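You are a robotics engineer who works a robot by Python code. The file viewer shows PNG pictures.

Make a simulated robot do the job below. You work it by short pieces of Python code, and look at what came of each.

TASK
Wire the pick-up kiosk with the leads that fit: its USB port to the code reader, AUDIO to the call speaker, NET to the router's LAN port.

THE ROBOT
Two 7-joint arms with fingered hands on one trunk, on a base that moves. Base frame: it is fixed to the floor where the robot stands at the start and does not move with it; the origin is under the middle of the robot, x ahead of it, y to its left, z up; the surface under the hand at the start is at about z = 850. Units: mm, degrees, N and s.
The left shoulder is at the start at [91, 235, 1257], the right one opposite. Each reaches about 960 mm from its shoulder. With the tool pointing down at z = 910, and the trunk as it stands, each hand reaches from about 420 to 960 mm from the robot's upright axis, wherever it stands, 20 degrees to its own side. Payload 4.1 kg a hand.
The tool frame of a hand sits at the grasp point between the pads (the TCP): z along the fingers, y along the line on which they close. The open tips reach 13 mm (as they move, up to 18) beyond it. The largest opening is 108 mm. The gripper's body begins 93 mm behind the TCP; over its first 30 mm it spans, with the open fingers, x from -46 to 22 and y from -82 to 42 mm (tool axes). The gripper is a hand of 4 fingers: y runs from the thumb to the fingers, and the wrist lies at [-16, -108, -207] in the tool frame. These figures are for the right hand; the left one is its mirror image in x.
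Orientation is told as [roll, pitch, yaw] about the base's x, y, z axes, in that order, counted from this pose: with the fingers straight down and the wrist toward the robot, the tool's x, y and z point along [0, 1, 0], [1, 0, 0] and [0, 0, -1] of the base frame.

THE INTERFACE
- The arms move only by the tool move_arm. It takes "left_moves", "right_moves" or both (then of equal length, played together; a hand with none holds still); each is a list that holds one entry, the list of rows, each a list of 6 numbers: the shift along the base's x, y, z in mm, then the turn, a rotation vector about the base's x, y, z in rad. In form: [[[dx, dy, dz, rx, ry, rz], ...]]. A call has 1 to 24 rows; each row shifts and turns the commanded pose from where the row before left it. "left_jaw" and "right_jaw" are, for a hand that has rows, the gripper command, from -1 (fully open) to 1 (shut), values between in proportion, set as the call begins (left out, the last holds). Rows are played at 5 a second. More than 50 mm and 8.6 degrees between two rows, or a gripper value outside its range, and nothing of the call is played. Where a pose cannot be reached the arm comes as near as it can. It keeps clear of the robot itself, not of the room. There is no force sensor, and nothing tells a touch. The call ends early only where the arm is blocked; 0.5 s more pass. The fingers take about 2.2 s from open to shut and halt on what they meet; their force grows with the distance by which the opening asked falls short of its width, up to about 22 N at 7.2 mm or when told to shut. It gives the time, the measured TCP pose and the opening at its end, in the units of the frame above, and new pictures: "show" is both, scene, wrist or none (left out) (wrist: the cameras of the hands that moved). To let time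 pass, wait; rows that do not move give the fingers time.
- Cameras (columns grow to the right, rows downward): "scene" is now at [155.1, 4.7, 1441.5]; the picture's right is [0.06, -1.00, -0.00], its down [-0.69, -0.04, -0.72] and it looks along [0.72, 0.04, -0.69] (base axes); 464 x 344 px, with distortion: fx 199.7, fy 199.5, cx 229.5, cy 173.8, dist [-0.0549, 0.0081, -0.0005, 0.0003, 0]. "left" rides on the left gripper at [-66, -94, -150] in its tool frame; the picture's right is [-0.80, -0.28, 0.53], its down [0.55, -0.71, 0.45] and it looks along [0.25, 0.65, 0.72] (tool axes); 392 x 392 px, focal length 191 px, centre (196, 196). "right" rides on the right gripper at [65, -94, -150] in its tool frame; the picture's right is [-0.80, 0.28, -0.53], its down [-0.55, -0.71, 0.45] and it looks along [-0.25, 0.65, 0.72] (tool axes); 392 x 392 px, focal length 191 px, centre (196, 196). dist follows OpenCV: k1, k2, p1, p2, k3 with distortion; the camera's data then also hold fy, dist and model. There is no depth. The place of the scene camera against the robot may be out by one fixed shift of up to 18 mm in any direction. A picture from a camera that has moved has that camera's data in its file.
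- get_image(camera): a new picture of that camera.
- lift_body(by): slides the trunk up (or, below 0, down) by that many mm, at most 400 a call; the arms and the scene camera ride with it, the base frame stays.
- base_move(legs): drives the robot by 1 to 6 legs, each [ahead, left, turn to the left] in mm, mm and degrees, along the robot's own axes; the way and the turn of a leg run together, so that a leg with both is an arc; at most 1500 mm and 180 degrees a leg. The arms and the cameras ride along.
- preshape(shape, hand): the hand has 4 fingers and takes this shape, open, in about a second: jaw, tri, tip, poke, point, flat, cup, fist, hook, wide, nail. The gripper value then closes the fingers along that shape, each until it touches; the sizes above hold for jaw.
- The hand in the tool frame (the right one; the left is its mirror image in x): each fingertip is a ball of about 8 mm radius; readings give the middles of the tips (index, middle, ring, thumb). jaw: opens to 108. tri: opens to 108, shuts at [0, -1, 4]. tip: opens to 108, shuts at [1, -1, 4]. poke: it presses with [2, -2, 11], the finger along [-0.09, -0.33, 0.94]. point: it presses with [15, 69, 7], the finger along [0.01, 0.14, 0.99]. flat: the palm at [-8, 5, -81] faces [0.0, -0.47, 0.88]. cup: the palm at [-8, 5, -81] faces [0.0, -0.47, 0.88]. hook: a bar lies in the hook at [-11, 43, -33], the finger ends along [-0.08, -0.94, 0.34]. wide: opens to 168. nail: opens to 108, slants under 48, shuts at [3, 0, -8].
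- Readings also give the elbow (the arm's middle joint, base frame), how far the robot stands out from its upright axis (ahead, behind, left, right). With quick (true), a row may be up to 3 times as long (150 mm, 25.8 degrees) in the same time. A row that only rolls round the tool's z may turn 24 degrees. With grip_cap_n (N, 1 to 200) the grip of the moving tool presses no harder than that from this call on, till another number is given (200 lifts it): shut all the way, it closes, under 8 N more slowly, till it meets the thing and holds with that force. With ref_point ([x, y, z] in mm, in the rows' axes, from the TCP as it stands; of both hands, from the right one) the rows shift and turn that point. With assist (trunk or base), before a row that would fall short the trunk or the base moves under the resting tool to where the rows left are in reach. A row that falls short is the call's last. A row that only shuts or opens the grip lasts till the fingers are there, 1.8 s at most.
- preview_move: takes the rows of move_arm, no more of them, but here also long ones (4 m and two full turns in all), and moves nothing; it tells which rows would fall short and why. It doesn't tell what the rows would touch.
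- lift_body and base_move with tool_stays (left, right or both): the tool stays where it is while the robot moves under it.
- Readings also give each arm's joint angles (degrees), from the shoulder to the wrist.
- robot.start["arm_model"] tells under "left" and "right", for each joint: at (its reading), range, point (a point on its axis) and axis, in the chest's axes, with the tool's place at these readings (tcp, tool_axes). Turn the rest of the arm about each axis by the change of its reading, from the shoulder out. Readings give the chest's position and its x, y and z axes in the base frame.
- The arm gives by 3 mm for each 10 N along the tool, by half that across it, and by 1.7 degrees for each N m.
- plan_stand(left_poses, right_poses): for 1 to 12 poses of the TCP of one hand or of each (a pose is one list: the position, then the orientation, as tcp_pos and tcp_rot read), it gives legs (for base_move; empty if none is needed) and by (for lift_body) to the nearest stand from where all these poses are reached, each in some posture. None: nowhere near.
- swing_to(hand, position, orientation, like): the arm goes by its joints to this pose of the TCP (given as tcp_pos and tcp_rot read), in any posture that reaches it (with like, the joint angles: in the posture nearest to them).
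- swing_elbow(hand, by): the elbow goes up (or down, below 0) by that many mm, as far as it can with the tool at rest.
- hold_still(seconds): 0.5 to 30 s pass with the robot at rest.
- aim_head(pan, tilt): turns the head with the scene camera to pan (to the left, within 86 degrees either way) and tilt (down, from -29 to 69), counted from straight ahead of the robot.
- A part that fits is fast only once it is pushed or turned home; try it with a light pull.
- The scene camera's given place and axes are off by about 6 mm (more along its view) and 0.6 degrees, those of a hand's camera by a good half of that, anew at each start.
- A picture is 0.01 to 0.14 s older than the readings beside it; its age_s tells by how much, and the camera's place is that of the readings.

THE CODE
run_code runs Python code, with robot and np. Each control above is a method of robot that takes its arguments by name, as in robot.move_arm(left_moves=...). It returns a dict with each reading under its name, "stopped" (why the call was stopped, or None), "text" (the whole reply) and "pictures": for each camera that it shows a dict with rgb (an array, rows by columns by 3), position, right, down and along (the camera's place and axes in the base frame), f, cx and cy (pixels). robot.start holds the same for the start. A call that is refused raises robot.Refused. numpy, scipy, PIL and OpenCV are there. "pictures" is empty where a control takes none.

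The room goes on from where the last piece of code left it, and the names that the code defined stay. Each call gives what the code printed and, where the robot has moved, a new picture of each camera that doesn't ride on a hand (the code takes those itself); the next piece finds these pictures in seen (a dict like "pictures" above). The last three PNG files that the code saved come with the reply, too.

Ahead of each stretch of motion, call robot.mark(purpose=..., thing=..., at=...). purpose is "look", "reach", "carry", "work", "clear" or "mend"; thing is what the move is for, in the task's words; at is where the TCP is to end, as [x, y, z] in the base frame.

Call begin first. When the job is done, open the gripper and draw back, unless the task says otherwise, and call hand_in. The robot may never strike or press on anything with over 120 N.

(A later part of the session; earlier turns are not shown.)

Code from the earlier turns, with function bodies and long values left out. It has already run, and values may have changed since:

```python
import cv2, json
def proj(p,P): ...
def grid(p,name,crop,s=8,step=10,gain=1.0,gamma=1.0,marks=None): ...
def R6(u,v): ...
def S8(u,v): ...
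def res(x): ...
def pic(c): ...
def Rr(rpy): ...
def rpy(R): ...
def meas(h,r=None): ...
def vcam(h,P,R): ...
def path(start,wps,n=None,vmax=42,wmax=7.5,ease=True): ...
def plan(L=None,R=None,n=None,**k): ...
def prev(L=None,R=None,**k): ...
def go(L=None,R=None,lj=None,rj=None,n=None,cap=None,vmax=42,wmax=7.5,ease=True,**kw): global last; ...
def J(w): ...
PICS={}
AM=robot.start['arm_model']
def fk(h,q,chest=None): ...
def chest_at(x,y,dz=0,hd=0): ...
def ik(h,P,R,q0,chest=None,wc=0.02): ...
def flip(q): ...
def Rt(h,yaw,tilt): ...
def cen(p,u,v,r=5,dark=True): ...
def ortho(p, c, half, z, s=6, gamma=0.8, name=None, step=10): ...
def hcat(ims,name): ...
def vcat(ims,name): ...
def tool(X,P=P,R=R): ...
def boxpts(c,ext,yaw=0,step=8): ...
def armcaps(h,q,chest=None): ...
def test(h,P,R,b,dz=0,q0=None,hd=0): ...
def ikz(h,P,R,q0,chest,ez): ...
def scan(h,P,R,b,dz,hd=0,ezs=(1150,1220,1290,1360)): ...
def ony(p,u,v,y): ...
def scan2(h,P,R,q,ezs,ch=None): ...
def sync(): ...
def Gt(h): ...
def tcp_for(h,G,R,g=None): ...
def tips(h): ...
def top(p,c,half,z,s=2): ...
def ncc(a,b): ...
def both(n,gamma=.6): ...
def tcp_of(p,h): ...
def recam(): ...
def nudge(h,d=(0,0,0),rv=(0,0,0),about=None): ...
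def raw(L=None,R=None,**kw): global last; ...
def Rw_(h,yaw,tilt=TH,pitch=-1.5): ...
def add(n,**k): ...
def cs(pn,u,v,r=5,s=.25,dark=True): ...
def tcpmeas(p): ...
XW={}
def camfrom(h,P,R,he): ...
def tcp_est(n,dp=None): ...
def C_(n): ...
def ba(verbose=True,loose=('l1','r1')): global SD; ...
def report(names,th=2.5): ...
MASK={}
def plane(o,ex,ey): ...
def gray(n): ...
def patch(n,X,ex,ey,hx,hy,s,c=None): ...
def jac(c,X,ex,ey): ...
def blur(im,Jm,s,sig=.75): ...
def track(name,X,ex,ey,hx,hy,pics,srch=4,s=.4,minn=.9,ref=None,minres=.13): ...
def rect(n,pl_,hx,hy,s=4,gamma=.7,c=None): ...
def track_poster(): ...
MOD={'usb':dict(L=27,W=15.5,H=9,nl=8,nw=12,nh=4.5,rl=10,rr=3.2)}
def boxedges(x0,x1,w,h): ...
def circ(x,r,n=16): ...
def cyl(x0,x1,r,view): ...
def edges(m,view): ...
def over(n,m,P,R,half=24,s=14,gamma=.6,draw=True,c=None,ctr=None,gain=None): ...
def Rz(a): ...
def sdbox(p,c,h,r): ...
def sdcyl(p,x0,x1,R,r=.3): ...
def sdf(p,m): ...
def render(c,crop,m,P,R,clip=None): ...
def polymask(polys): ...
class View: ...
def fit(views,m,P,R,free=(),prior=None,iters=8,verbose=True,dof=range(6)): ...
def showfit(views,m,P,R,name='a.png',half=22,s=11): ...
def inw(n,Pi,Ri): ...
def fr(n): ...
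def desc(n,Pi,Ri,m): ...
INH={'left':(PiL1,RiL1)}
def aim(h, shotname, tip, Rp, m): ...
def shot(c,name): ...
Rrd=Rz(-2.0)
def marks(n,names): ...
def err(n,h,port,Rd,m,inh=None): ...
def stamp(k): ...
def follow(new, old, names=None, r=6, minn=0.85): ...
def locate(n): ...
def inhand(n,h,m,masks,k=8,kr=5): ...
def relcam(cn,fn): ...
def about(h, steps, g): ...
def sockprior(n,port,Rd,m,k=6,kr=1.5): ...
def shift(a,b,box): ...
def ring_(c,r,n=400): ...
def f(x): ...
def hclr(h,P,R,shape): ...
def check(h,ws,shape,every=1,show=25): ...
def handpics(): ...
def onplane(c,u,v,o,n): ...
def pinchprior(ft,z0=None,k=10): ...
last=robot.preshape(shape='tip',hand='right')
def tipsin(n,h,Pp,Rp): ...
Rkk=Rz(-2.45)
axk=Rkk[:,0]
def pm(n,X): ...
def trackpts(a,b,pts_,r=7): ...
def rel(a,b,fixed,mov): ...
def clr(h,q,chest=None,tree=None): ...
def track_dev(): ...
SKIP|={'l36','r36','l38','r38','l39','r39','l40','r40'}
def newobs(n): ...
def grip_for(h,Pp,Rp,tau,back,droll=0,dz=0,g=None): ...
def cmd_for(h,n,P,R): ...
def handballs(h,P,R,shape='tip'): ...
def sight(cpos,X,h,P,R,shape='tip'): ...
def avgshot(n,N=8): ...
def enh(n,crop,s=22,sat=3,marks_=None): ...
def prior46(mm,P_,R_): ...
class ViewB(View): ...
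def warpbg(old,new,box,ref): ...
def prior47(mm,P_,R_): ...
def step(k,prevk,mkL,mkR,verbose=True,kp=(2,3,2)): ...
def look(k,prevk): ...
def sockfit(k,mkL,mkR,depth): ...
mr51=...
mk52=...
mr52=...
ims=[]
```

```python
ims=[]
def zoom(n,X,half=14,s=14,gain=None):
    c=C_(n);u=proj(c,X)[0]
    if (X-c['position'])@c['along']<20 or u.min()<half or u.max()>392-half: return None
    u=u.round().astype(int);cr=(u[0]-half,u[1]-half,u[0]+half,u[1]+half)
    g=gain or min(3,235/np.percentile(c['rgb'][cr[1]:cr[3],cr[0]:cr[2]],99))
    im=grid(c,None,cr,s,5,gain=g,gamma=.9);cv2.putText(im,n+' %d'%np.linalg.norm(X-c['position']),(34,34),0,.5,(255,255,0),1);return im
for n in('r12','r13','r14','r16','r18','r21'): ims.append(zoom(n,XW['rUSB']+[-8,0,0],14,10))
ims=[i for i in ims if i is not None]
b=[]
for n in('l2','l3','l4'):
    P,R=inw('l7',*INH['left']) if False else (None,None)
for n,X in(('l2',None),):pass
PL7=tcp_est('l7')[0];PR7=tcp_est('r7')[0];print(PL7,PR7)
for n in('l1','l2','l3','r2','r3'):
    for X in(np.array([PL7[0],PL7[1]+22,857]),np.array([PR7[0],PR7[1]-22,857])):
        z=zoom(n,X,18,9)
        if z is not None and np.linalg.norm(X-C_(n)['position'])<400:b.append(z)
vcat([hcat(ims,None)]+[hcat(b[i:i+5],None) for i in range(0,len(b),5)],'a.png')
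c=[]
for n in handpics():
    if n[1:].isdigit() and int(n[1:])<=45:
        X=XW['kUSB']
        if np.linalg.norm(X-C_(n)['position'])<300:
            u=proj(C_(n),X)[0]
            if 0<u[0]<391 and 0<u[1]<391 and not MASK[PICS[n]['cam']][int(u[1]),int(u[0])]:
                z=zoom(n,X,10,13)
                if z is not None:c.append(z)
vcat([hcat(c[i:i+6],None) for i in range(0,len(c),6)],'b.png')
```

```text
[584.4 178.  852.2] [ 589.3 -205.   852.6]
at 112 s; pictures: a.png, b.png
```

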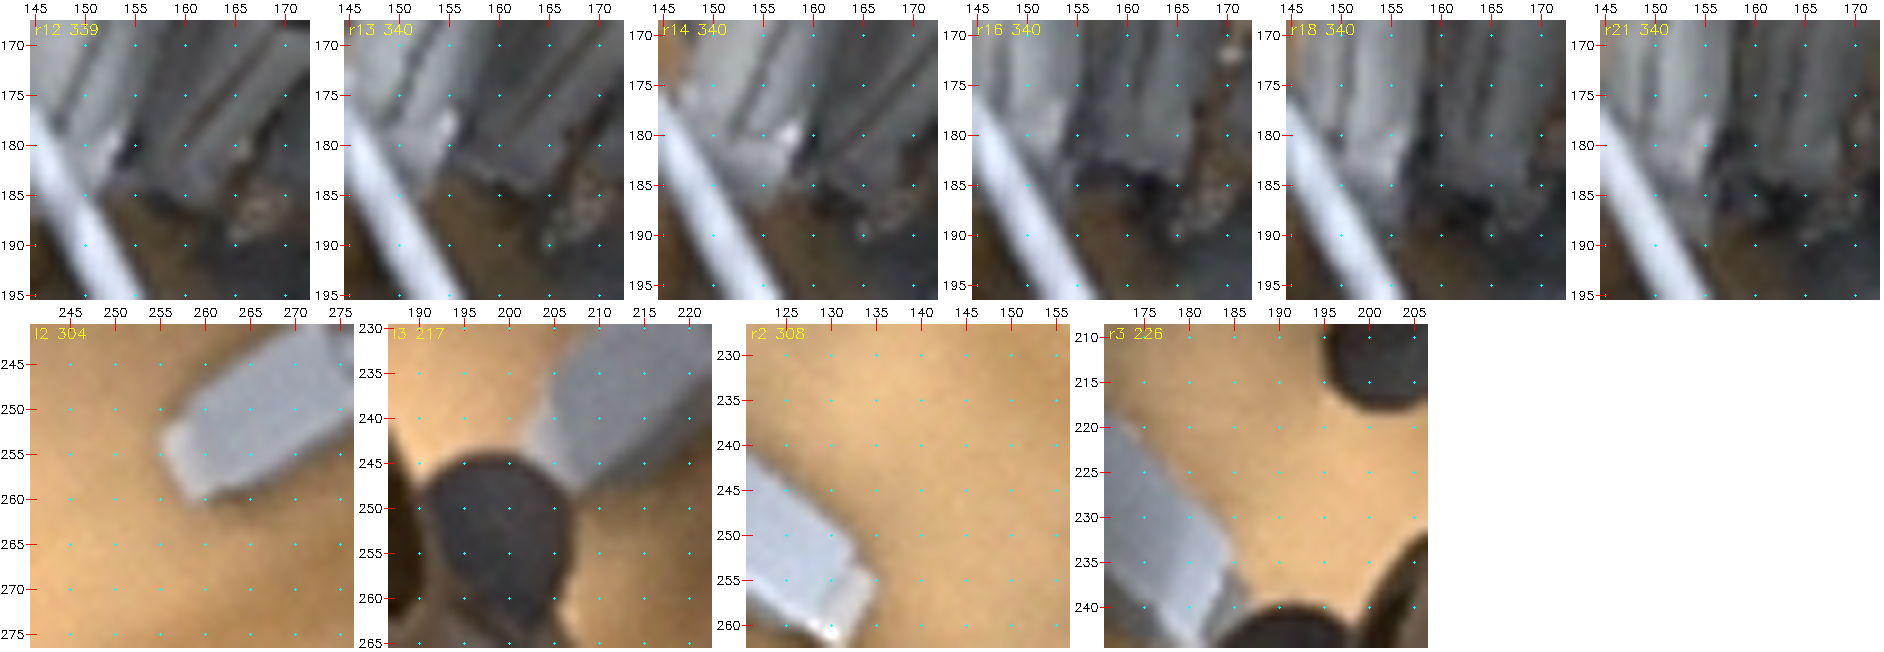

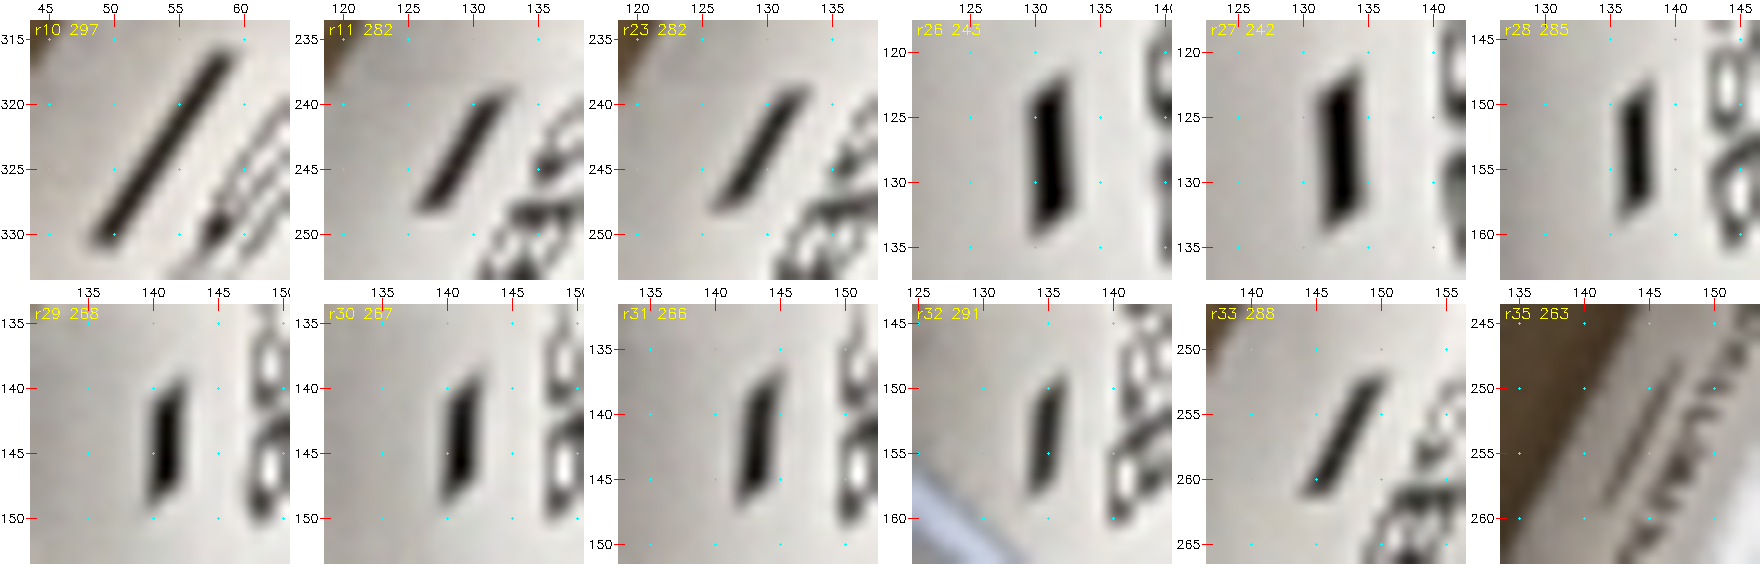

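```python
raw(R=[list(Rkk@np.array(d)) for d in([1.1,0,0],[1.1,0,0])])
look('54','53')
```

```text
right pos [ 746.7 -367.5  893.3] rot [-42.4, 2.4, 89.6] err [-1.   0.1  0.9] [0.3 0.4 0. ] w 8.8 [[1.4, 12.5, 4.9], [0.0, -14.4, 2.4]]
l54 5 dp [-1.7  0.3 -0.1] rms 1.85 tcp-cmd [-0.6 -2.1  0.3]
r54 13 dp [-0.9 -0.6 -0.8] rms 1.52 tcp-cmd [-3.2 -0.1 -0.1]
tcp-port [-19.    1.2   2.1] (np.float64(-0.4), np.float64(0.1), 0.89)
at 112 s; pictures: scene, b.png, a.png
```

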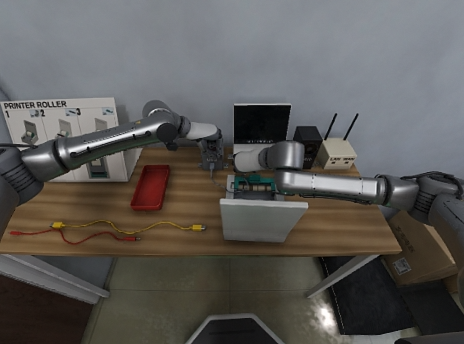

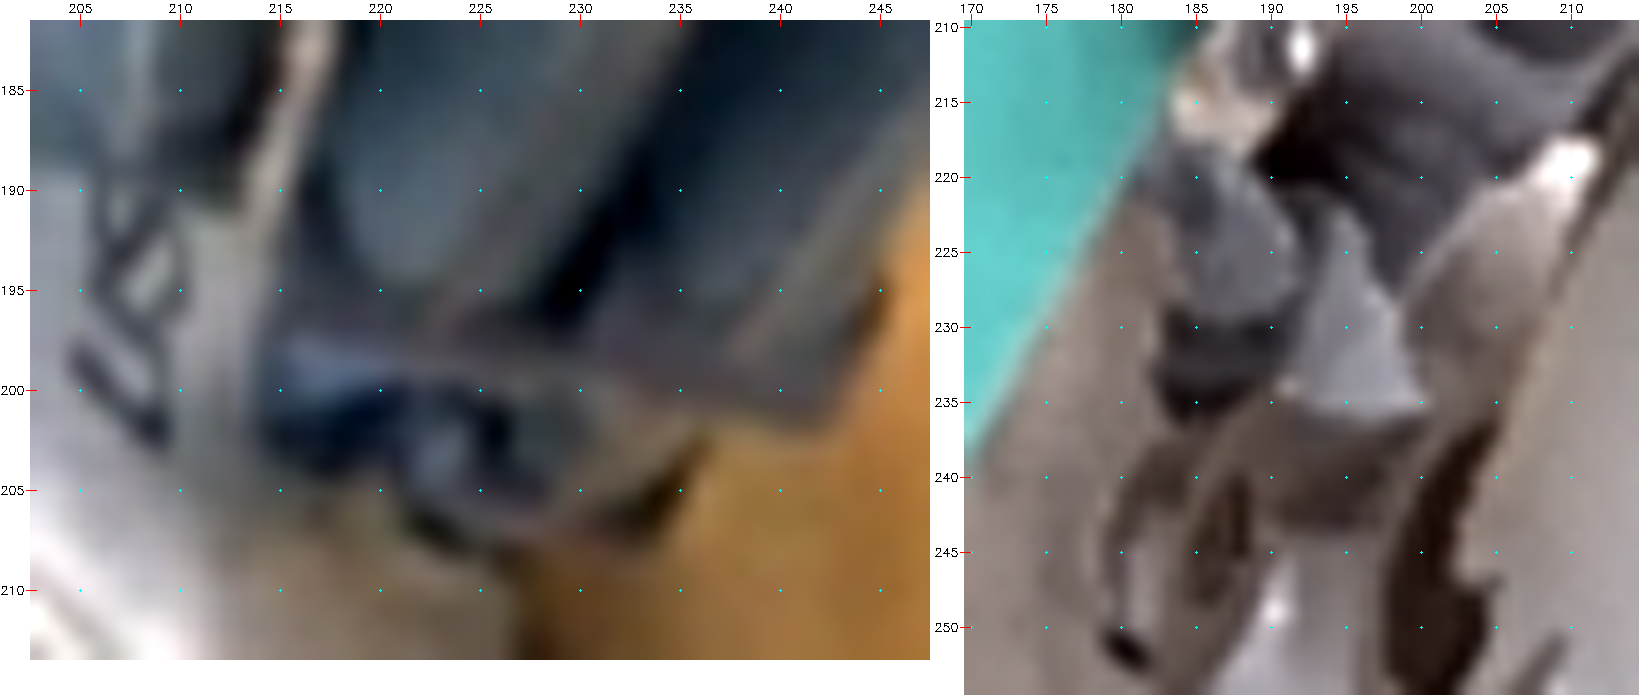

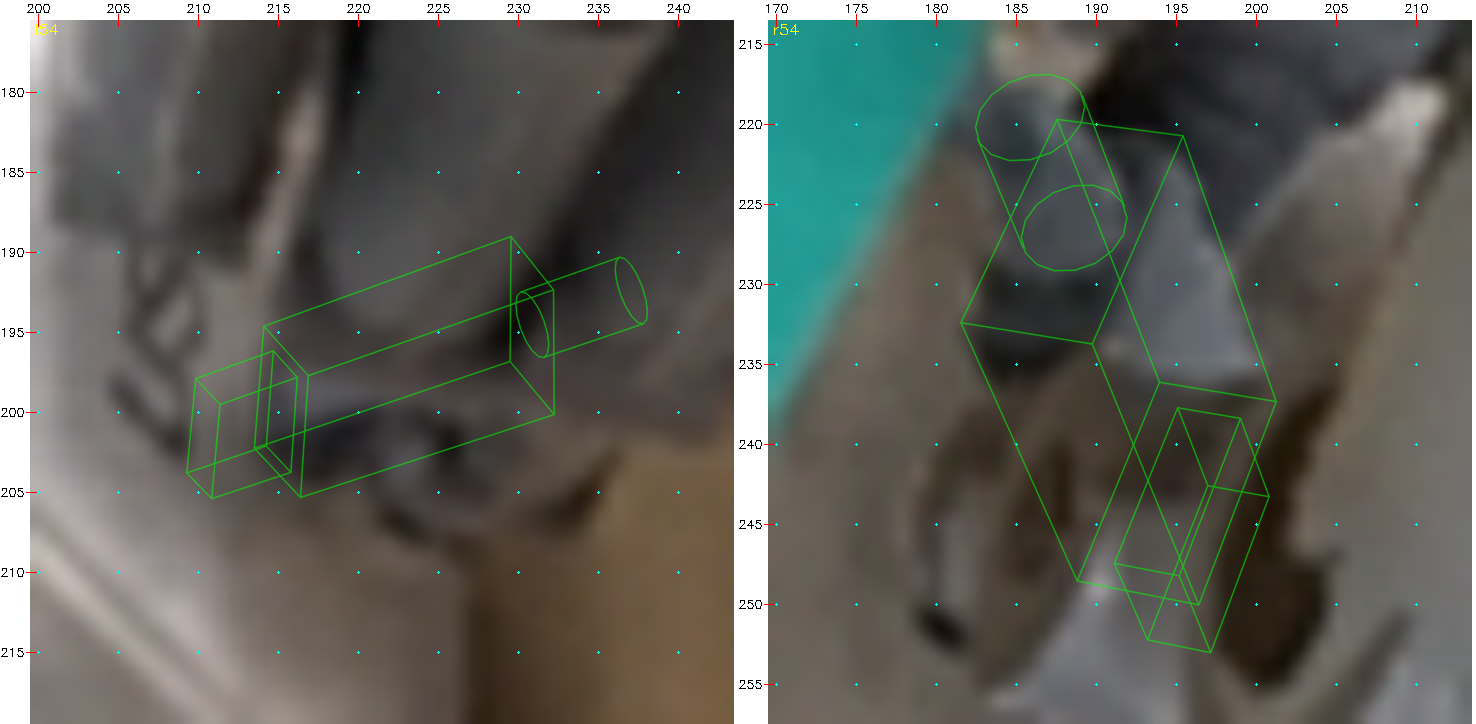

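```python
raw(R=[list(axk*1.2),list(axk*1.0)])
look('55','54')
raw(R=[list(-axk*3.2),list(-axk*2.6),list(-axk*1.6)])
look('56','55')
hcat([enh(n,(203,182,240,214),16) for n in('l54','l55','l56')],'b.png')
```

```text
right pos [ 747.  -367.6  893.4] rot [-42.5, 2.5, 89.6] err [-2.9  0.1  1. ] [0.2 0.3 0. ] w 8.8 [[1.4, 12.5, 4.9], [-0.1, -12.7, 2.8]]
l55 5 dp [-2.   0.3 -0.1] rms 1.87 tcp-cmd [-1.  -2.2  0.2]
r55 13 dp [-0.9 -0.6 -0.8] rms 1.47 tcp-cmd [-5.2 -0.1 -0.1]
tcp-port [-18.9   1.1   2.2] (np.float64(-0.6), np.float64(0.2), 0.89)
right pos [ 743.9 -368.4  892.6] rot [-42.8, 2.5, 89.5] err [ 1.4 -1.   0.2] [ 0.2 -0.  -0.1] w 8.7 [[1.4, 12.5, 4.9], [0.0, -14.2, 2.8]]
l56 5 dp [-1.2  0.6 -0.3] rms 1.87 tcp-cmd [-0.2 -1.9  0.1]
r56 13 dp [-0.  -0.1 -0.1] rms 2.02 tcp-cmd [ 0.4 -0.3 -0.3]
tcp-port [-20.6   1.2   1.9] (np.float64(-0.2), np.float64(-0.2), 0.95)
at 114 s; pictures: scene, a.png, b.png
```

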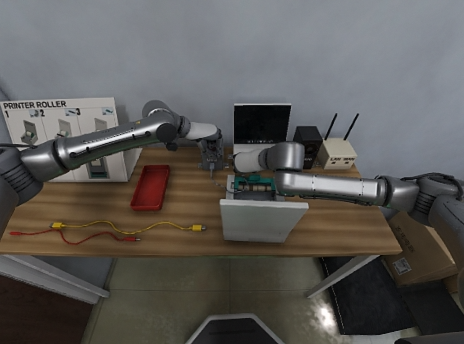

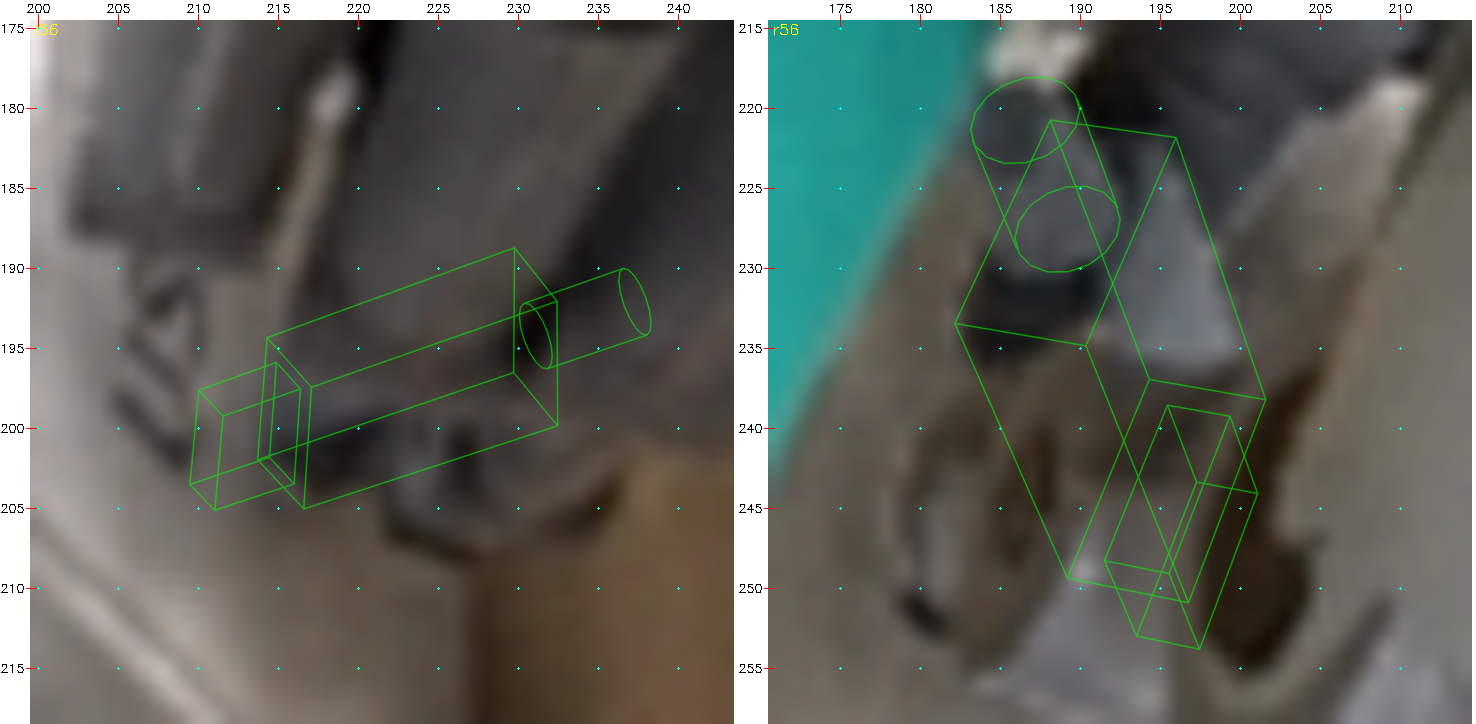

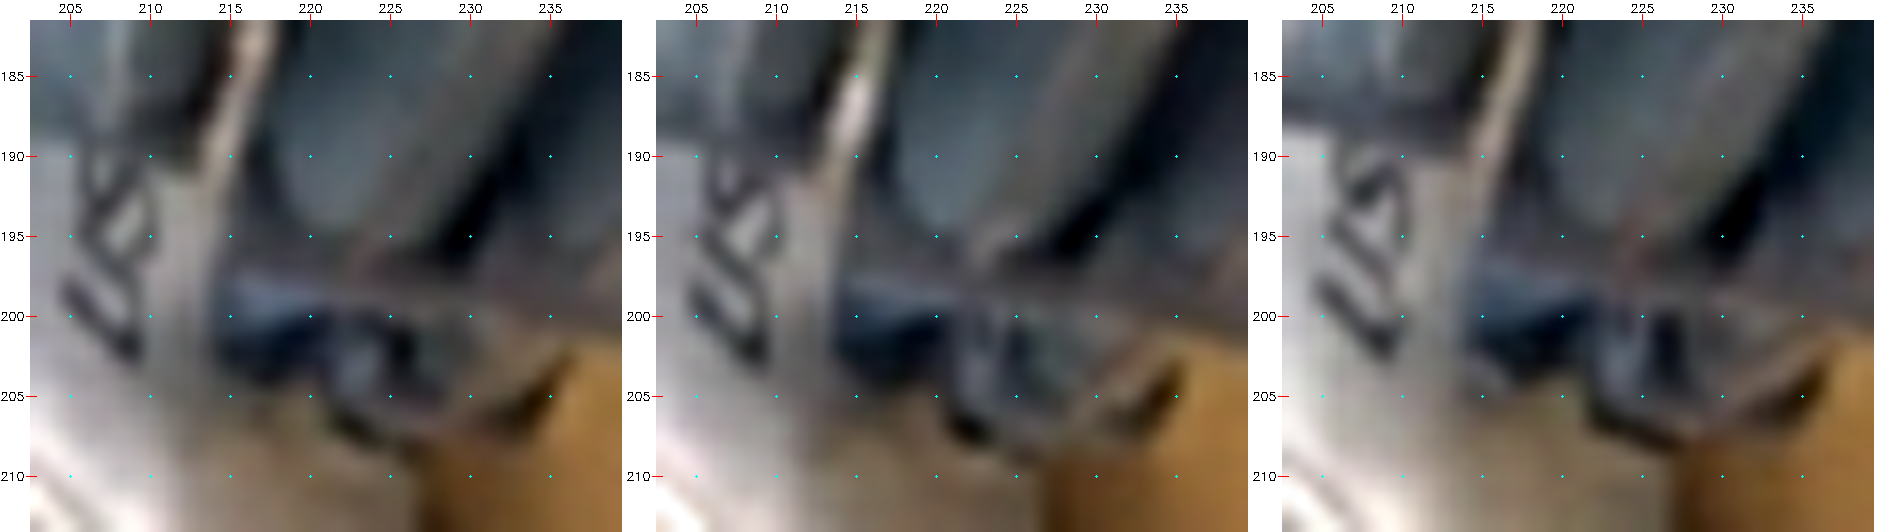

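```python
raw(R=[list(-axk*1.7)])
look('57','56')
print('plug front shift',shift('l56','l57',(211,197,219,206)),'label',shift('l56','l57',(202,194,211,206)),'finger',shift('l56','l57',(222,198,240,209)))
hcat([enh(n,(203,182,240,214),16) for n in('l55','l56','l57')],'b.png')
```

```text
right pos [ 742.5 -368.2  892.2] rot [-42.9, 2.5, 89.5] err [ 1.7 -0.9 -0.2] [ 0.2 -0.1 -0.1] w 7.9 [[1.4, 12.5, 4.9], [0.0, -14.2, 2.8]]
l57 5 dp [-1.   0.7 -0.4] rms 1.89 tcp-cmd [ 0.1 -1.7 -0.1]
r57 13 dp [ 0.3  0.1 -0.4] rms 3.75 tcp-cmd [ 1.5 -0.5 -0.6]
tcp-port [-21.3   1.    1.6] (np.float64(-0.1), np.float64(-0.4), 0.94)
plug front shift (np.float64(-0.2), np.float64(0.1), 0.98) label (np.float64(0.2), np.float64(-0.1), 0.99) finger (np.float64(0.7), np.float64(-0.3), 0.93)
at 115 s; pictures: scene, a.png, b.png
```

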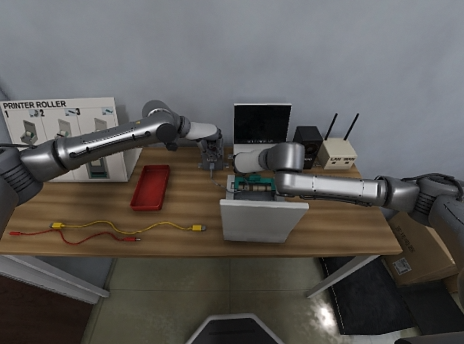

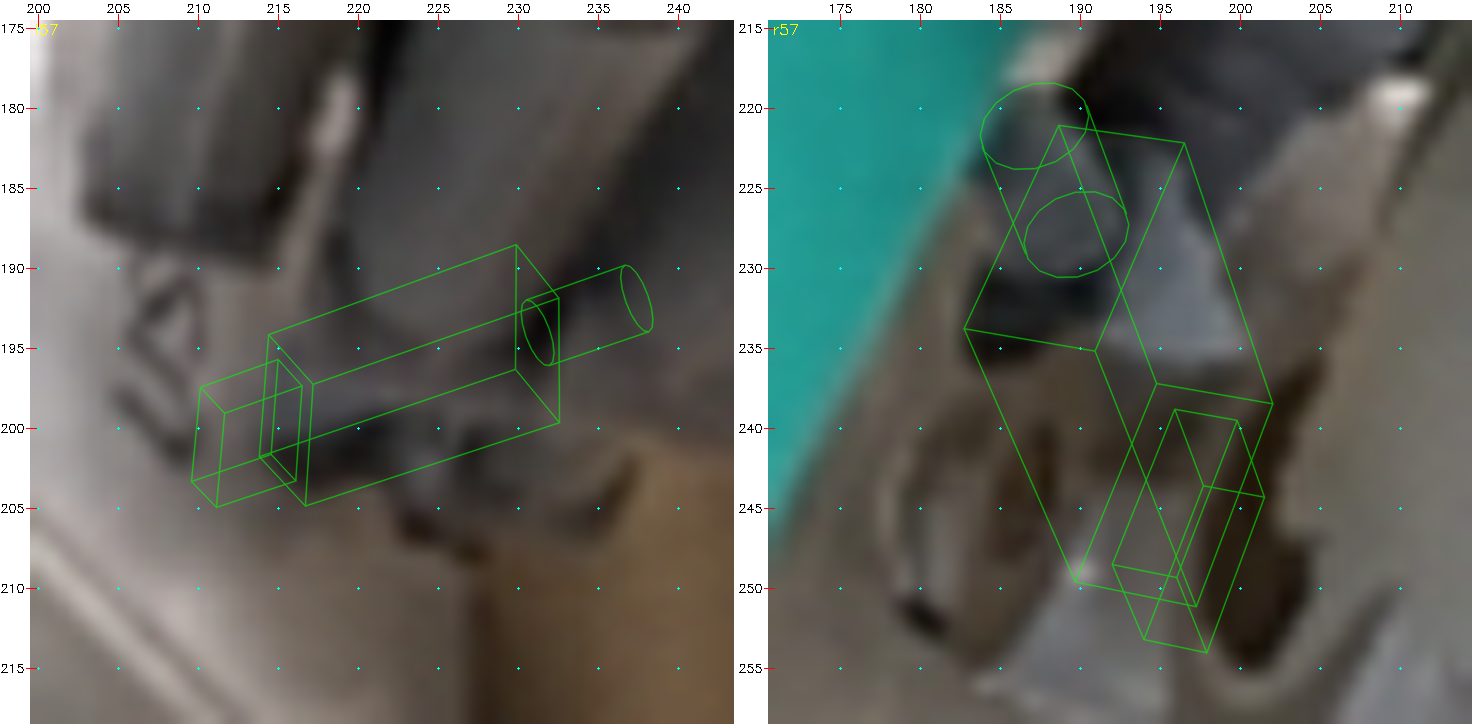

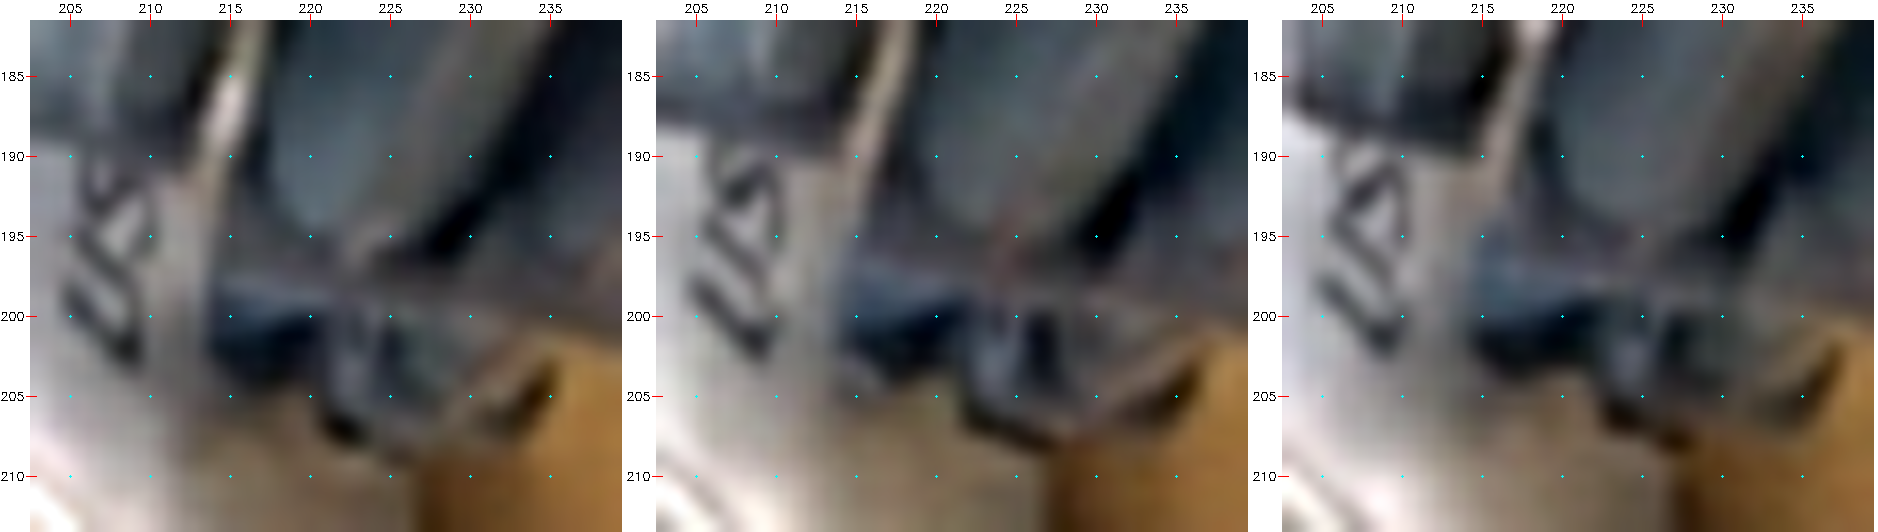

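```python
SKIP|={'l%d'%i for i in range(47,58)}|{'r%d'%i for i in range(47,58)}
ims=[]
for X in(np.array([523,383,857.]),np.array([497,-8,857.])):
    row=[]
    cand=[]
    for n in handpics():
        c=C_(n);d=X-c['position']
        if d@c['along']<50:continue
        u=proj(c,X)[0]
        if u.min()<12 or u.max()>380 or MASK[PICS[n]['cam']][int(u[1]),int(u[0])]:continue
        cand.append((np.linalg.svd(jac(c,X,np.array([1.,0,0]),np.array([0,1.,0])))[1].prod(),n))
    cand.sort(reverse=True);print(cand[:10])
    for _,n in cand[:5]:
        im=ortho(C_(n),X[:2],(36,50),857.3,3.5);cv2.putText(im,n,(34,30),0,.5,(255,255,0),1);row.append(im)
    ims.append(hcat(row,None))
vcat(ims,'a.png')
```

```text
[(np.float64(0.31608209992908287), 'l8'), (np.float64(0.30349409830093554), 'l4'), (np.float64(0.30104493277657174), 'l7'), (np.float64(0.3008013807598159), 'l3'), (np.float64(0.2996564441249834), 'l5'), (np.float64(0.2599872122100975), 'l2'), (np.float64(0.2399490989365512), 'l1'), (np.float64(0.229005360276767), 'l0'), (np.float64(0.06322786540588651), 'r9'), (np.float64(0.03523087326771698), 'r33')]
[(np.float64(0.4236464800821385), 'l9'), (np.float64(0.4154984939811907), 'r9'), (np.float64(0.3507698926235782), 'r10'), (np.float64(0.16367697613552265), 'r33'), (np.float64(0.13354191826842676), 'r35'), (np.float64(0.10971930853983543), 'r42'), (np.float64(0.10198063127095601), 'r45'), (np.float64(0.10195973435255308), 'r44'), (np.float64(0.09873338660516869), 'r43'), (np.float64(0.08216824956549866), 'r37')]
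at 115 s; pictures: a.png
```

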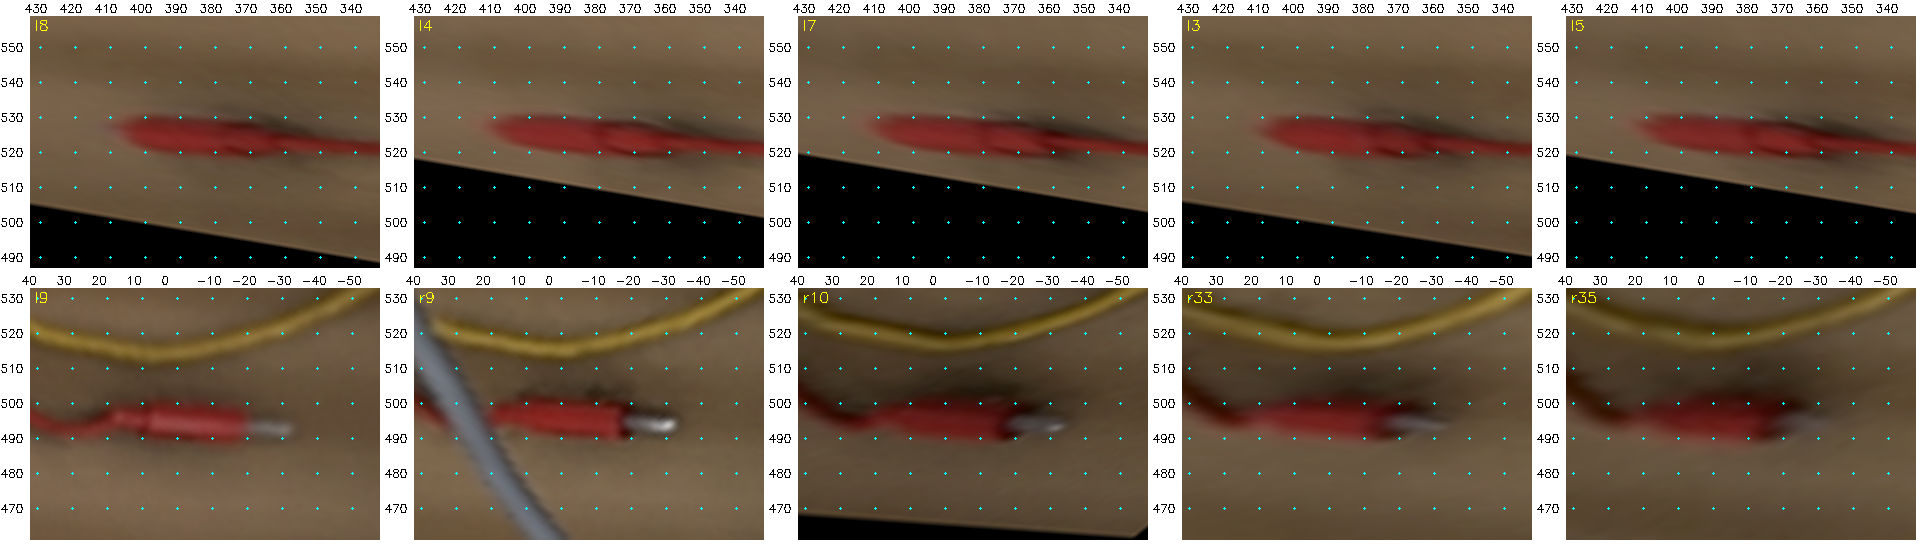

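```python
ma={'L':27.5,'R':5.,'nl':13.,'nr':1.75,'rl':10.,'rr':3.,'bv':.8}
vs=[View('l9'),View('r10'),View('r33'),View('r9',[])]
ma2,PaR,RaR=fit(vs[:3],ma,[494.7,-19.7,857.3],Rz(-93),free=('L','R','nl','nr','rl','rr'),iters=14,dof=(0,1,2,4,5))
showfit(vs,ma2,PaR,RaR,half=20,s=10)
MOD['aud']=ma
_,PaL,RaL=fit([View(n) for n in('l8','l4','l3','l2')],ma,[526.5,399,857.3],Rz(86),iters=10,dof=(0,1,5))
RaR=Rz(-93);PaR=np.array([495,-19.7,857.3])
def pickpose(h,Pp,Rp,tau,back,zc=860.3):
    P,R=grip_for(h,Pp,Rp,tau,back,0,0,g=Gt(h));P[2]+=zc-Pp[2];return P,R
pL=pickpose('left',PaL,RaL,35,19);pR=pickpose('right',PaR,RaR,40,19)
print(pL[0],rpy(pL[1]),pR[0],rpy(pR[1]))
qL=np.array(last['left_joint angles']);qR=np.array(last['right_joint angles'])
for bx,by,hd,dz in((-88,-60,0,0),(-88,0,0,0),(-88,40,0,0),(-130,0,0,0),(-88,0,0,80),(-88,-60,15,0),(-60,0,12,0)):
    ch=chest_at(bx,by,dz,hd);print(bx,by,hd,dz)
    for h,p,q in(('left',pL,qL),('right',pR,qR)):
        q2,e,mg=ik(h,*p,q,ch);print('  ',h,'e',round(e),'m',round(mg),q2.round(),'elbow',fk(h,q2,ch)[2][3].round(),'lid',min(clr(h,q2,ch)))
        scan2(h,p[0],p[1],q2,[1000,1080,1160],ch)
```

```text
it 12 P [494.52, -19.49, 856.71] rpy [-0.0, -0.6, -93.2] {'L': np.float64(28.12), 'R': np.float64(4.61), 'nl': np.float64(13.24), 'nr': np.float64(1.75), 'rl': np.float64(10.87), 'rr': np.float64(2.91)} sd [0.11, 0.04, 0.07, 0.07, 0.04, 0.17, 0.04, 0.24, 0.08, 0.2, 0.09]
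it 3 P [525.28, 396.99, 857.3] rpy [0.0, 0.0, 86.1] {} sd [0.1, 0.03, 0.03]
[524.4 384.1 854.2] [35.   0.  -3.9] [495.6  -7.3 854.8] [-40.   0.  -3.]
-88 -60 0 0
   left e 0 m 34 [ 37.  67. -69. 110.  10. -73.  57.] elbow [ 167.  502. 1131.] lid 498
left [524.4 384.1 854.2] [ 114.  448. 1000.] e0 m37 c483/482 | [ 143.  491. 1080.] e0 m35 c501/503 | [ 181.  503. 1160.] e0 m34 c519/518
   right e 0 m 6 [  39.  -14.  -53.   66.  -28. -109.   42.] elbow [ 211. -156.  964.] lid 207
right [495.6  -7.3 854.8] [ 262. -190.  993.] e0 m0 c137/353 | [ 271. -194. 1000.] e3 m0 c126/353 | [ 360. -194. 1160.] e0 m10 c64/339
-88 0 0 0
   left e 0 m 32 [ 45.  63. -78. 112.  11. -80.  63.] elbow [ 205.  539. 1132.] lid 498
left [524.4 384.1 854.2] [ 143.  492. 1000.] e0 m30 c489/489 | [ 180.  531. 1080.] e0 m33 c507/510 | [ 220.  538. 1160.] e0 m31 c525/518
   right e 0 m 10 [  31.  -12.  -44.   75.  -40. -105.   32.] elbow [ 179. -120.  932.] lid 257
right [495.6  -7.3 854.8] [ 245. -177.  963.] e1 m0 c161/353 | [ 248. -179.  965.] e2 m0 c157/353 | [ 253. -182.  968.] e4 m0 c151/352
-88 40 0 0
   left e 0 m 31 [ 50.  59. -84. 113.  13. -84.  67.] elbow [ 235.  558. 1137.] lid 498
left [524.4 384.1 854.2] [ 165.  518. 1000.] e0 m26 c493/493 | [ 205.  553. 1080.] e0 m28 c511/515 | [ 247.  556. 1160.] e0 m30 c528/518
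   right e 0 m 12 [  27.  -10.  -40.   80.  -43. -103.   26.] elbow [163. -97. 917.] lid 283
right [495.6  -7.3 854.8] [ 240. -172.  954.] e1 m0 c167/353 | [ 244. -175.  956.] e2 m0 c162/352 | [ 249. -180.  960.] e4 m0 c155/351
-130 0 0 0
   left e 0 m 38 [ 47.  59. -77. 105.  14. -77.  60.] elbow [ 184.  522. 1127.] lid 498
left [524.4 384.1 854.2] [ 130.  473. 1000.] e0 m33 c487/486 | [ 162.  514. 1080.] e0 m36 c505/507 | [ 199.  521. 1160.] e0 m39 c522/518
   right e 0 m 9 [  40.   -7.  -50.   69.  -25. -106.   39.] elbow [ 189. -139.  961.] lid 232
right [495.6  -7.3 854.8] [ 242. -182. 1000.] e0 m4 c157/353 | [ 300. -203. 1080.] e0 m5 c90/353 | [ 329. -188. 1160.] e0 m13 c85/344
-88 0 0 80
   left e 0 m 40 [ 34.  54. -71. 101.   2. -75.  60.] elbow [ 183.  515. 1138.] lid 498
left [524.4 384.1 854.2] [  99.  413. 1000.] e0 m41 c478/475 | [ 145.  491. 1080.] e0 m39 c500/502 | [ 198.  518. 1160.] e0 m41 c521/518
   right e 0 m 15 [  31.   -8.  -53.   66.  -31. -100.   45.] elbow [ 185. -142. 1008.] lid 238
right [495.6  -7.3 854.8] [ 147. -104. 1001.] e0 m7 c291/353 | [ 287. -198. 1080.] e0 m6 c107/353 | [ 340. -189. 1160.] e0 m11 c74/343
-88 -60 15 0
   left e 0 m 43 [ 49.  47. -74.  98.  12. -72.  47.] elbow [ 136.  478. 1092.] lid 498
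left [524.4 384.1 854.2] [ 104.  429. 1000.] e0 m39 c481/479 | [ 131.  474. 1080.] e0 m42 c499/501 | [ 165.  486. 1160.] e0 m45 c517/518
   right e 0 m 9 [  26.  -13.  -30.   78.  -51. -106.   29.] elbow [ 183. -117.  919.] lid 255
right [495.6  -7.3 854.8] [140. -72. 929.] e0 m0 c311/354 | [141. -72. 929.] e1 m0 c311/354 | [141. -71. 930.] e2 m0 c310/354
-60 0 12 0
   left e 0 m 34 [ 51.  50. -81. 108.  11. -81.  57.] elbow [ 190.  534. 1106.] lid 498
left [524.4 384.1 854.2] [ 142.  490. 1000.] e0 m30 c489/488 | [ 177.  529. 1080.] e0 m33 c507/510 | [ 217.  535. 1160.] e0 m35 c524/518
   right e 0 m 11 [  18.  -12.  -31.   88.  -55. -104.   23.] elbow [168. -91. 897.] lid 281
right [495.6  -7.3 854.8] [124. -37. 911.] e0 m0 c330/354 | [125. -37. 911.] e1 m0 c329/354 | [125. -37. 911.] e1 m0 c329/354
at 115 s; pictures: a.png
```

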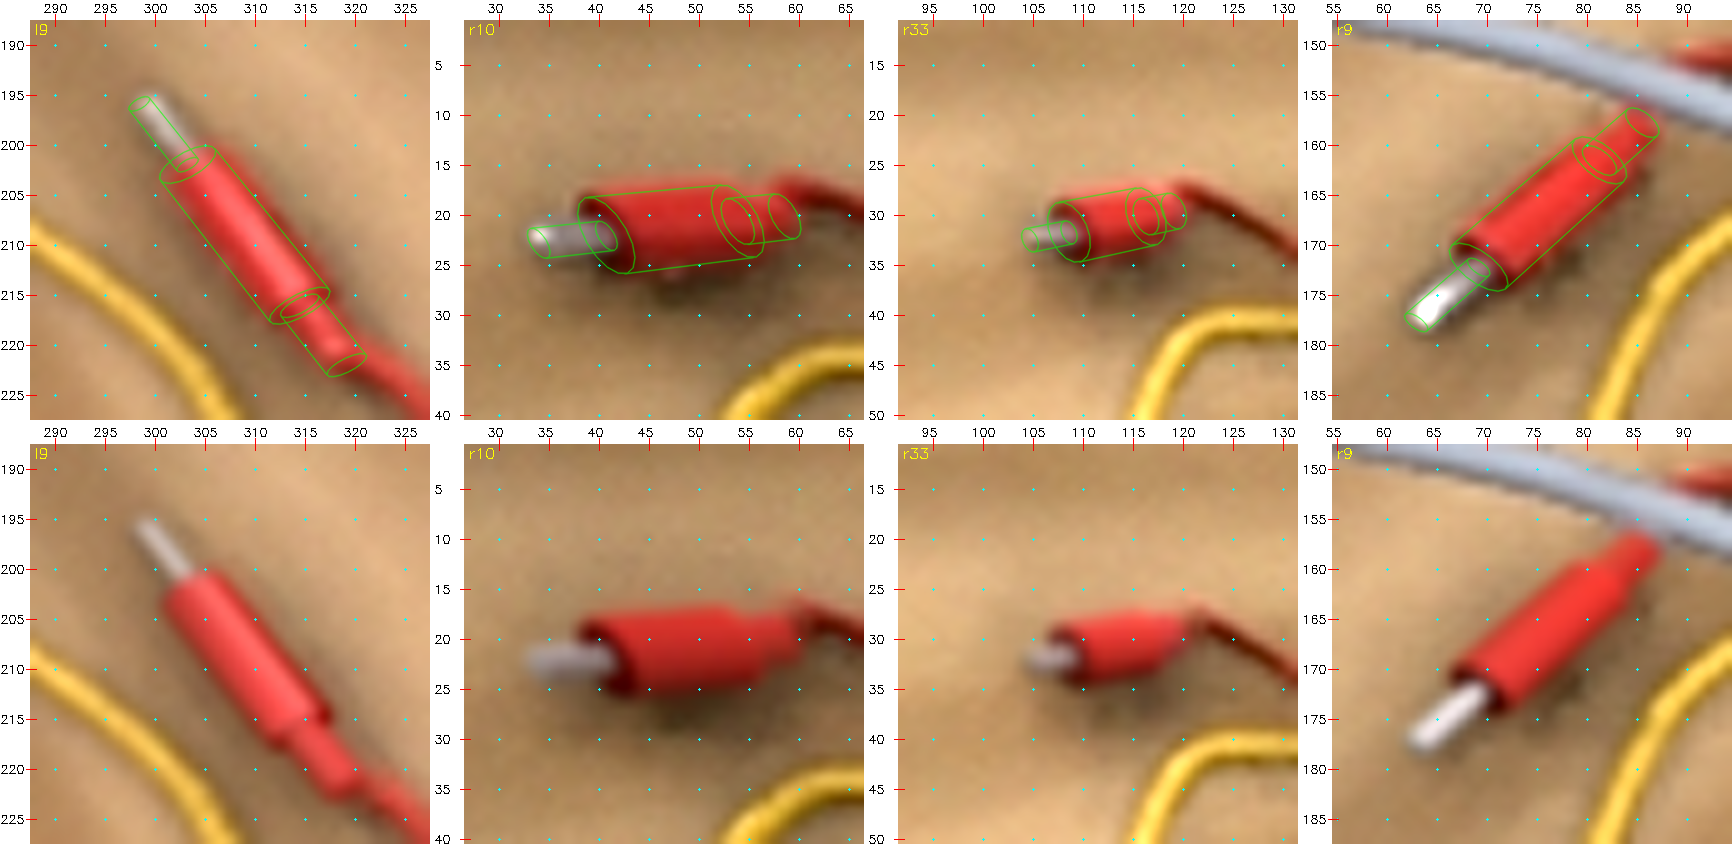

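```python
ma={'L':28.,'R':4.6,'nl':13.3,'nr':1.75,'rl':10.5,'rr':2.9,'bv':.8};MOD['aud']=ma
PaR=np.array([494.7,-19.5,856.9]);PaL=np.array([525.3,397.5,856.9])
pL=pickpose('left',PaL,RaL,33,21.5);pR=pickpose('right',PaR,RaR,34,21.5)
print(AM['left']['range'],AM['right']['range'])
q0L=np.array([37,60,-69,105,10,-73,57.]);q0R=np.array([40,10,-60,70,10,-95,50.])
res_=[]
for bx in(-220,-150,-88):
  for by in(-200,-130,-60):
    for hd in(0,15,30):
      for dz in(0,120):
        ch=chest_at(bx,by,dz,hd);a=ik('left',*pL,q0L,ch);b=ik('right',*pR,q0R,ch)
        if a[1]>1 or b[1]>1:continue
        eL=fk('left',a[0],ch)[2][3];eR=fk('right',b[0],ch)[2][3]
        ymax=max(fk('left',ikz('left',*pL,a[0],ch,ez)[0],ch)[2][3][1] for ez in(1100+dz*.6,1170+dz*.6))
        res_.append((bx,by,hd,dz,round(a[2]),round(b[2]),round(ymax),eL.round().tolist(),eR.round().tolist(),min(clr('right',b[0],ch)),b[0].round().tolist()))
for r in res_:
    if r[6]<470:print(r)
```

```text
[[-66.0, 170.0], [-23.0, 147.0], [-147.0, 147.0], [2.0, 144.0], [-164.0, 164.0], [-115.0, 115.0], [-172.0, 172.0]] [[-66.0, 170.0], [-23.0, 147.0], [-147.0, 147.0], [2.0, 144.0], [-164.0, 164.0], [-115.0, 115.0], [-172.0, 172.0]]
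(-220, -200, 15, 0, 50, 15, 289, [75.0, 275.0, 1097.0], [201.0, -162.0, 1134.0], 198, [78.0, -8.0, -102.0, 30.0, 55.0, -84.0, 72.0])
(-220, -130, 15, 0, 57, 15, 351, [77.0, 337.0, 1090.0], [236.0, -195.0, 1074.0], 153, [63.0, 6.0, -71.0, 55.0, 20.0, -100.0, 67.0])
(-220, -130, 15, 120, 29, 16, 264, [97.0, 260.0, 1167.0], [187.0, -126.0, 1184.0], 234, [66.0, -7.0, -108.0, 25.0, 50.0, -74.0, 76.0])
(-220, -130, 30, 0, 22, 17, 226, [85.0, 230.0, 1128.0], [159.0, -122.0, 960.0], 273, [39.0, -3.0, -11.0, 64.0, -42.0, -98.0, 36.0])
(-220, -60, 0, 0, 53, 20, 441, [112.0, 438.0, 1111.0], [206.0, -169.0, 1120.0], 187, [74.0, -3.0, -90.0, 50.0, 36.0, -89.0, 70.0])
(-220, -60, 15, 0, 55, 15, 401, [92.0, 394.0, 1099.0], [176.0, -148.0, 986.0], 239, [45.0, 1.0, -37.0, 62.0, -20.0, -100.0, 44.0])
(-220, -60, 15, 120, 39, 27, 330, [96.0, 325.0, 1162.0], [214.0, -165.0, 1140.0], 186, [53.0, 8.0, -76.0, 50.0, 15.0, -88.0, 72.0])
(-220, -60, 30, 0, 29, 14, 311, [79.0, 308.0, 1120.0], [163.0, -117.0, 933.0], 269, [32.0, 5.0, -14.0, 77.0, -36.0, -101.0, 32.0])
(-150, -200, 15, 0, 64, 15, 350, [78.0, 337.0, 1097.0], [308.0, -213.0, 1133.0], 80, [76.0, 1.0, -93.0, 59.0, 46.0, -100.0, 86.0])
(-150, -200, 15, 120, 51, 5, 297, [92.0, 282.0, 1156.0], [211.0, -142.0, 1193.0], 219, [70.0, -18.0, -131.0, 22.0, 76.0, -75.0, 82.0])
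(-150, -200, 30, 0, 46, 11, 292, [74.0, 275.0, 1092.0], [196.0, -156.0, 965.0], 225, [39.0, -10.0, -17.0, 62.0, -43.0, -104.0, 42.0])
(-150, -130, 0, 0, 50, 14, 430, [111.0, 426.0, 1124.0], [269.0, -191.0, 1158.0], 131, [83.0, -9.0, -103.0, 56.0, 53.0, -91.0, 84.0])
(-150, -130, 15, 0, 56, 10, 406, [91.0, 394.0, 1091.0], [204.0, -167.0, 977.0], 210, [43.0, -9.0, -37.0, 61.0, -27.0, -105.0, 46.0])
(-150, -130, 15, 120, 57, 20, 357, [95.0, 344.0, 1151.0], [270.0, -194.0, 1143.0], 123, [56.0, 2.0, -83.0, 53.0, 21.0, -95.0, 80.0])
(-150, -130, 30, 0, 46, 13, 354, [78.0, 342.0, 1095.0], [171.0, -122.0, 930.0], 263, [31.0, -9.0, -12.0, 75.0, -50.0, -102.0, 32.0])
(-150, -130, 30, 120, 31, 16, 270, [96.0, 265.0, 1165.0], [215.0, -180.0, 1045.0], 194, [30.0, 4.0, -35.0, 63.0, -25.0, -99.0, 57.0])
(-150, -60, 0, 120, 57, 16, 440, [129.0, 435.0, 1160.0], [236.0, -168.0, 1167.0], 168, [62.0, -7.0, -97.0, 48.0, 29.0, -86.0, 79.0])
(-150, -60, 15, 0, 49, 13, 454, [112.0, 445.0, 1089.0], [171.0, -127.0, 939.0], 260, [33.0, -8.0, -28.0, 73.0, -39.0, -102.0, 34.0])
(-150, -60, 15, 120, 55, 19, 406, [109.0, 398.0, 1150.0], [200.0, -170.0, 1061.0], 209, [35.0, 1.0, -49.0, 60.0, -19.0, -96.0, 57.0])
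(-150, -60, 30, 0, 42, 15, 404, [88.0, 390.0, 1083.0], [151.0, -87.0, 907.0], 288, [24.0, -7.0, -8.0, 86.0, -52.0, -100.0, 24.0])
(-150, -60, 30, 120, 32, 20, 335, [94.0, 326.0, 1157.0], [174.0, -148.0, 1015.0], 248, [21.0, 3.0, -24.0, 73.0, -37.0, -95.0, 46.0])
(-88, -200, 0, 0, 45, 3, 395, [97.0, 389.0, 1126.0], [290.0, -200.0, 1156.0], 110, [85.0, -20.0, -105.0, 50.0, 58.0, -94.0, 86.0])
(-88, -200, 15, 0, 56, 16, 383, [87.0, 373.0, 1105.0], [381.0, -203.0, 1187.0], 71, [85.0, 3.0, -106.0, 75.0, 63.0, -99.0, 102.0])
(-88, -200, 15, 120, 68, 16, 345, [98.0, 330.0, 1162.0], [320.0, -193.0, 1188.0], 101, [67.0, -7.0, -104.0, 50.0, 46.0, -93.0, 93.0])
(-88, -200, 30, 0, 56, 7, 345, [74.0, 325.0, 1080.0], [213.0, -161.0, 941.0], 208, [32.0, -14.0, -20.0, 71.0, -49.0, -108.0, 40.0])
(-88, -200, 30, 120, 48, 14, 290, [95.0, 279.0, 1163.0], [235.0, -191.0, 1052.0], 176, [32.0, -7.0, -34.0, 56.0, -32.0, -101.0, 60.0])
(-88, -130, 0, 0, 39, 16, 454, [117.0, 446.0, 1110.0], [342.0, -192.0, 1202.0], 105, [90.0, -7.0, -110.0, 73.0, 63.0, -93.0, 98.0])
(-88, -130, 0, 120, 56, 8, 423, [131.0, 416.0, 1181.0], [273.0, -185.0, 1173.0], 131, [64.0, -15.0, -103.0, 46.0, 36.0, -90.0, 85.0])
(-88, -130, 15, 0, 50, 6, 440, [107.0, 430.0, 1100.0], [212.0, -162.0, 945.0], 208, [34.0, -14.0, -36.0, 71.0, -39.0, -109.0, 41.0])
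(-88, -130, 15, 120, 64, 11, 401, [111.0, 390.0, 1160.0], [334.0, -216.0, 1133.0], 56, [54.0, 5.0, -87.0, 67.0, 22.0, -104.0, 87.0])
(-88, -130, 30, 0, 54, 9, 402, [85.0, 382.0, 1073.0], [187.0, -127.0, 912.0], 246, [24.0, -12.0, -16.0, 84.0, -54.0, -106.0, 31.0])
(-88, -130, 30, 120, 47, 16, 352, [101.0, 345.0, 1165.0], [197.0, -166.0, 1018.0], 220, [21.0, -6.0, -25.0, 70.0, -44.0, -99.0, 50.0])
(-88, -60, 15, 120, 56, 18, 448, [130.0, 441.0, 1153.0], [191.0, -163.0, 1025.0], 227, [24.0, -5.0, -41.0, 69.0, -35.0, -97.0, 50.0])
(-88, -60, 30, 0, 50, 12, 450, [113.0, 444.0, 1099.0], [166.0, -93.0, 892.0], 280, [17.0, -10.0, -13.0, 95.0, -56.0, -103.0, 23.0])
(-88, -60, 30, 120, 43, 14, 401, [108.0, 393.0, 1151.0], [200.0, -166.0, 1000.0], 218, [15.0, 3.0, -29.0, 82.0, -39.0, -101.0, 48.0])
at 115 s; pictures: none, as the robot has not moved
```

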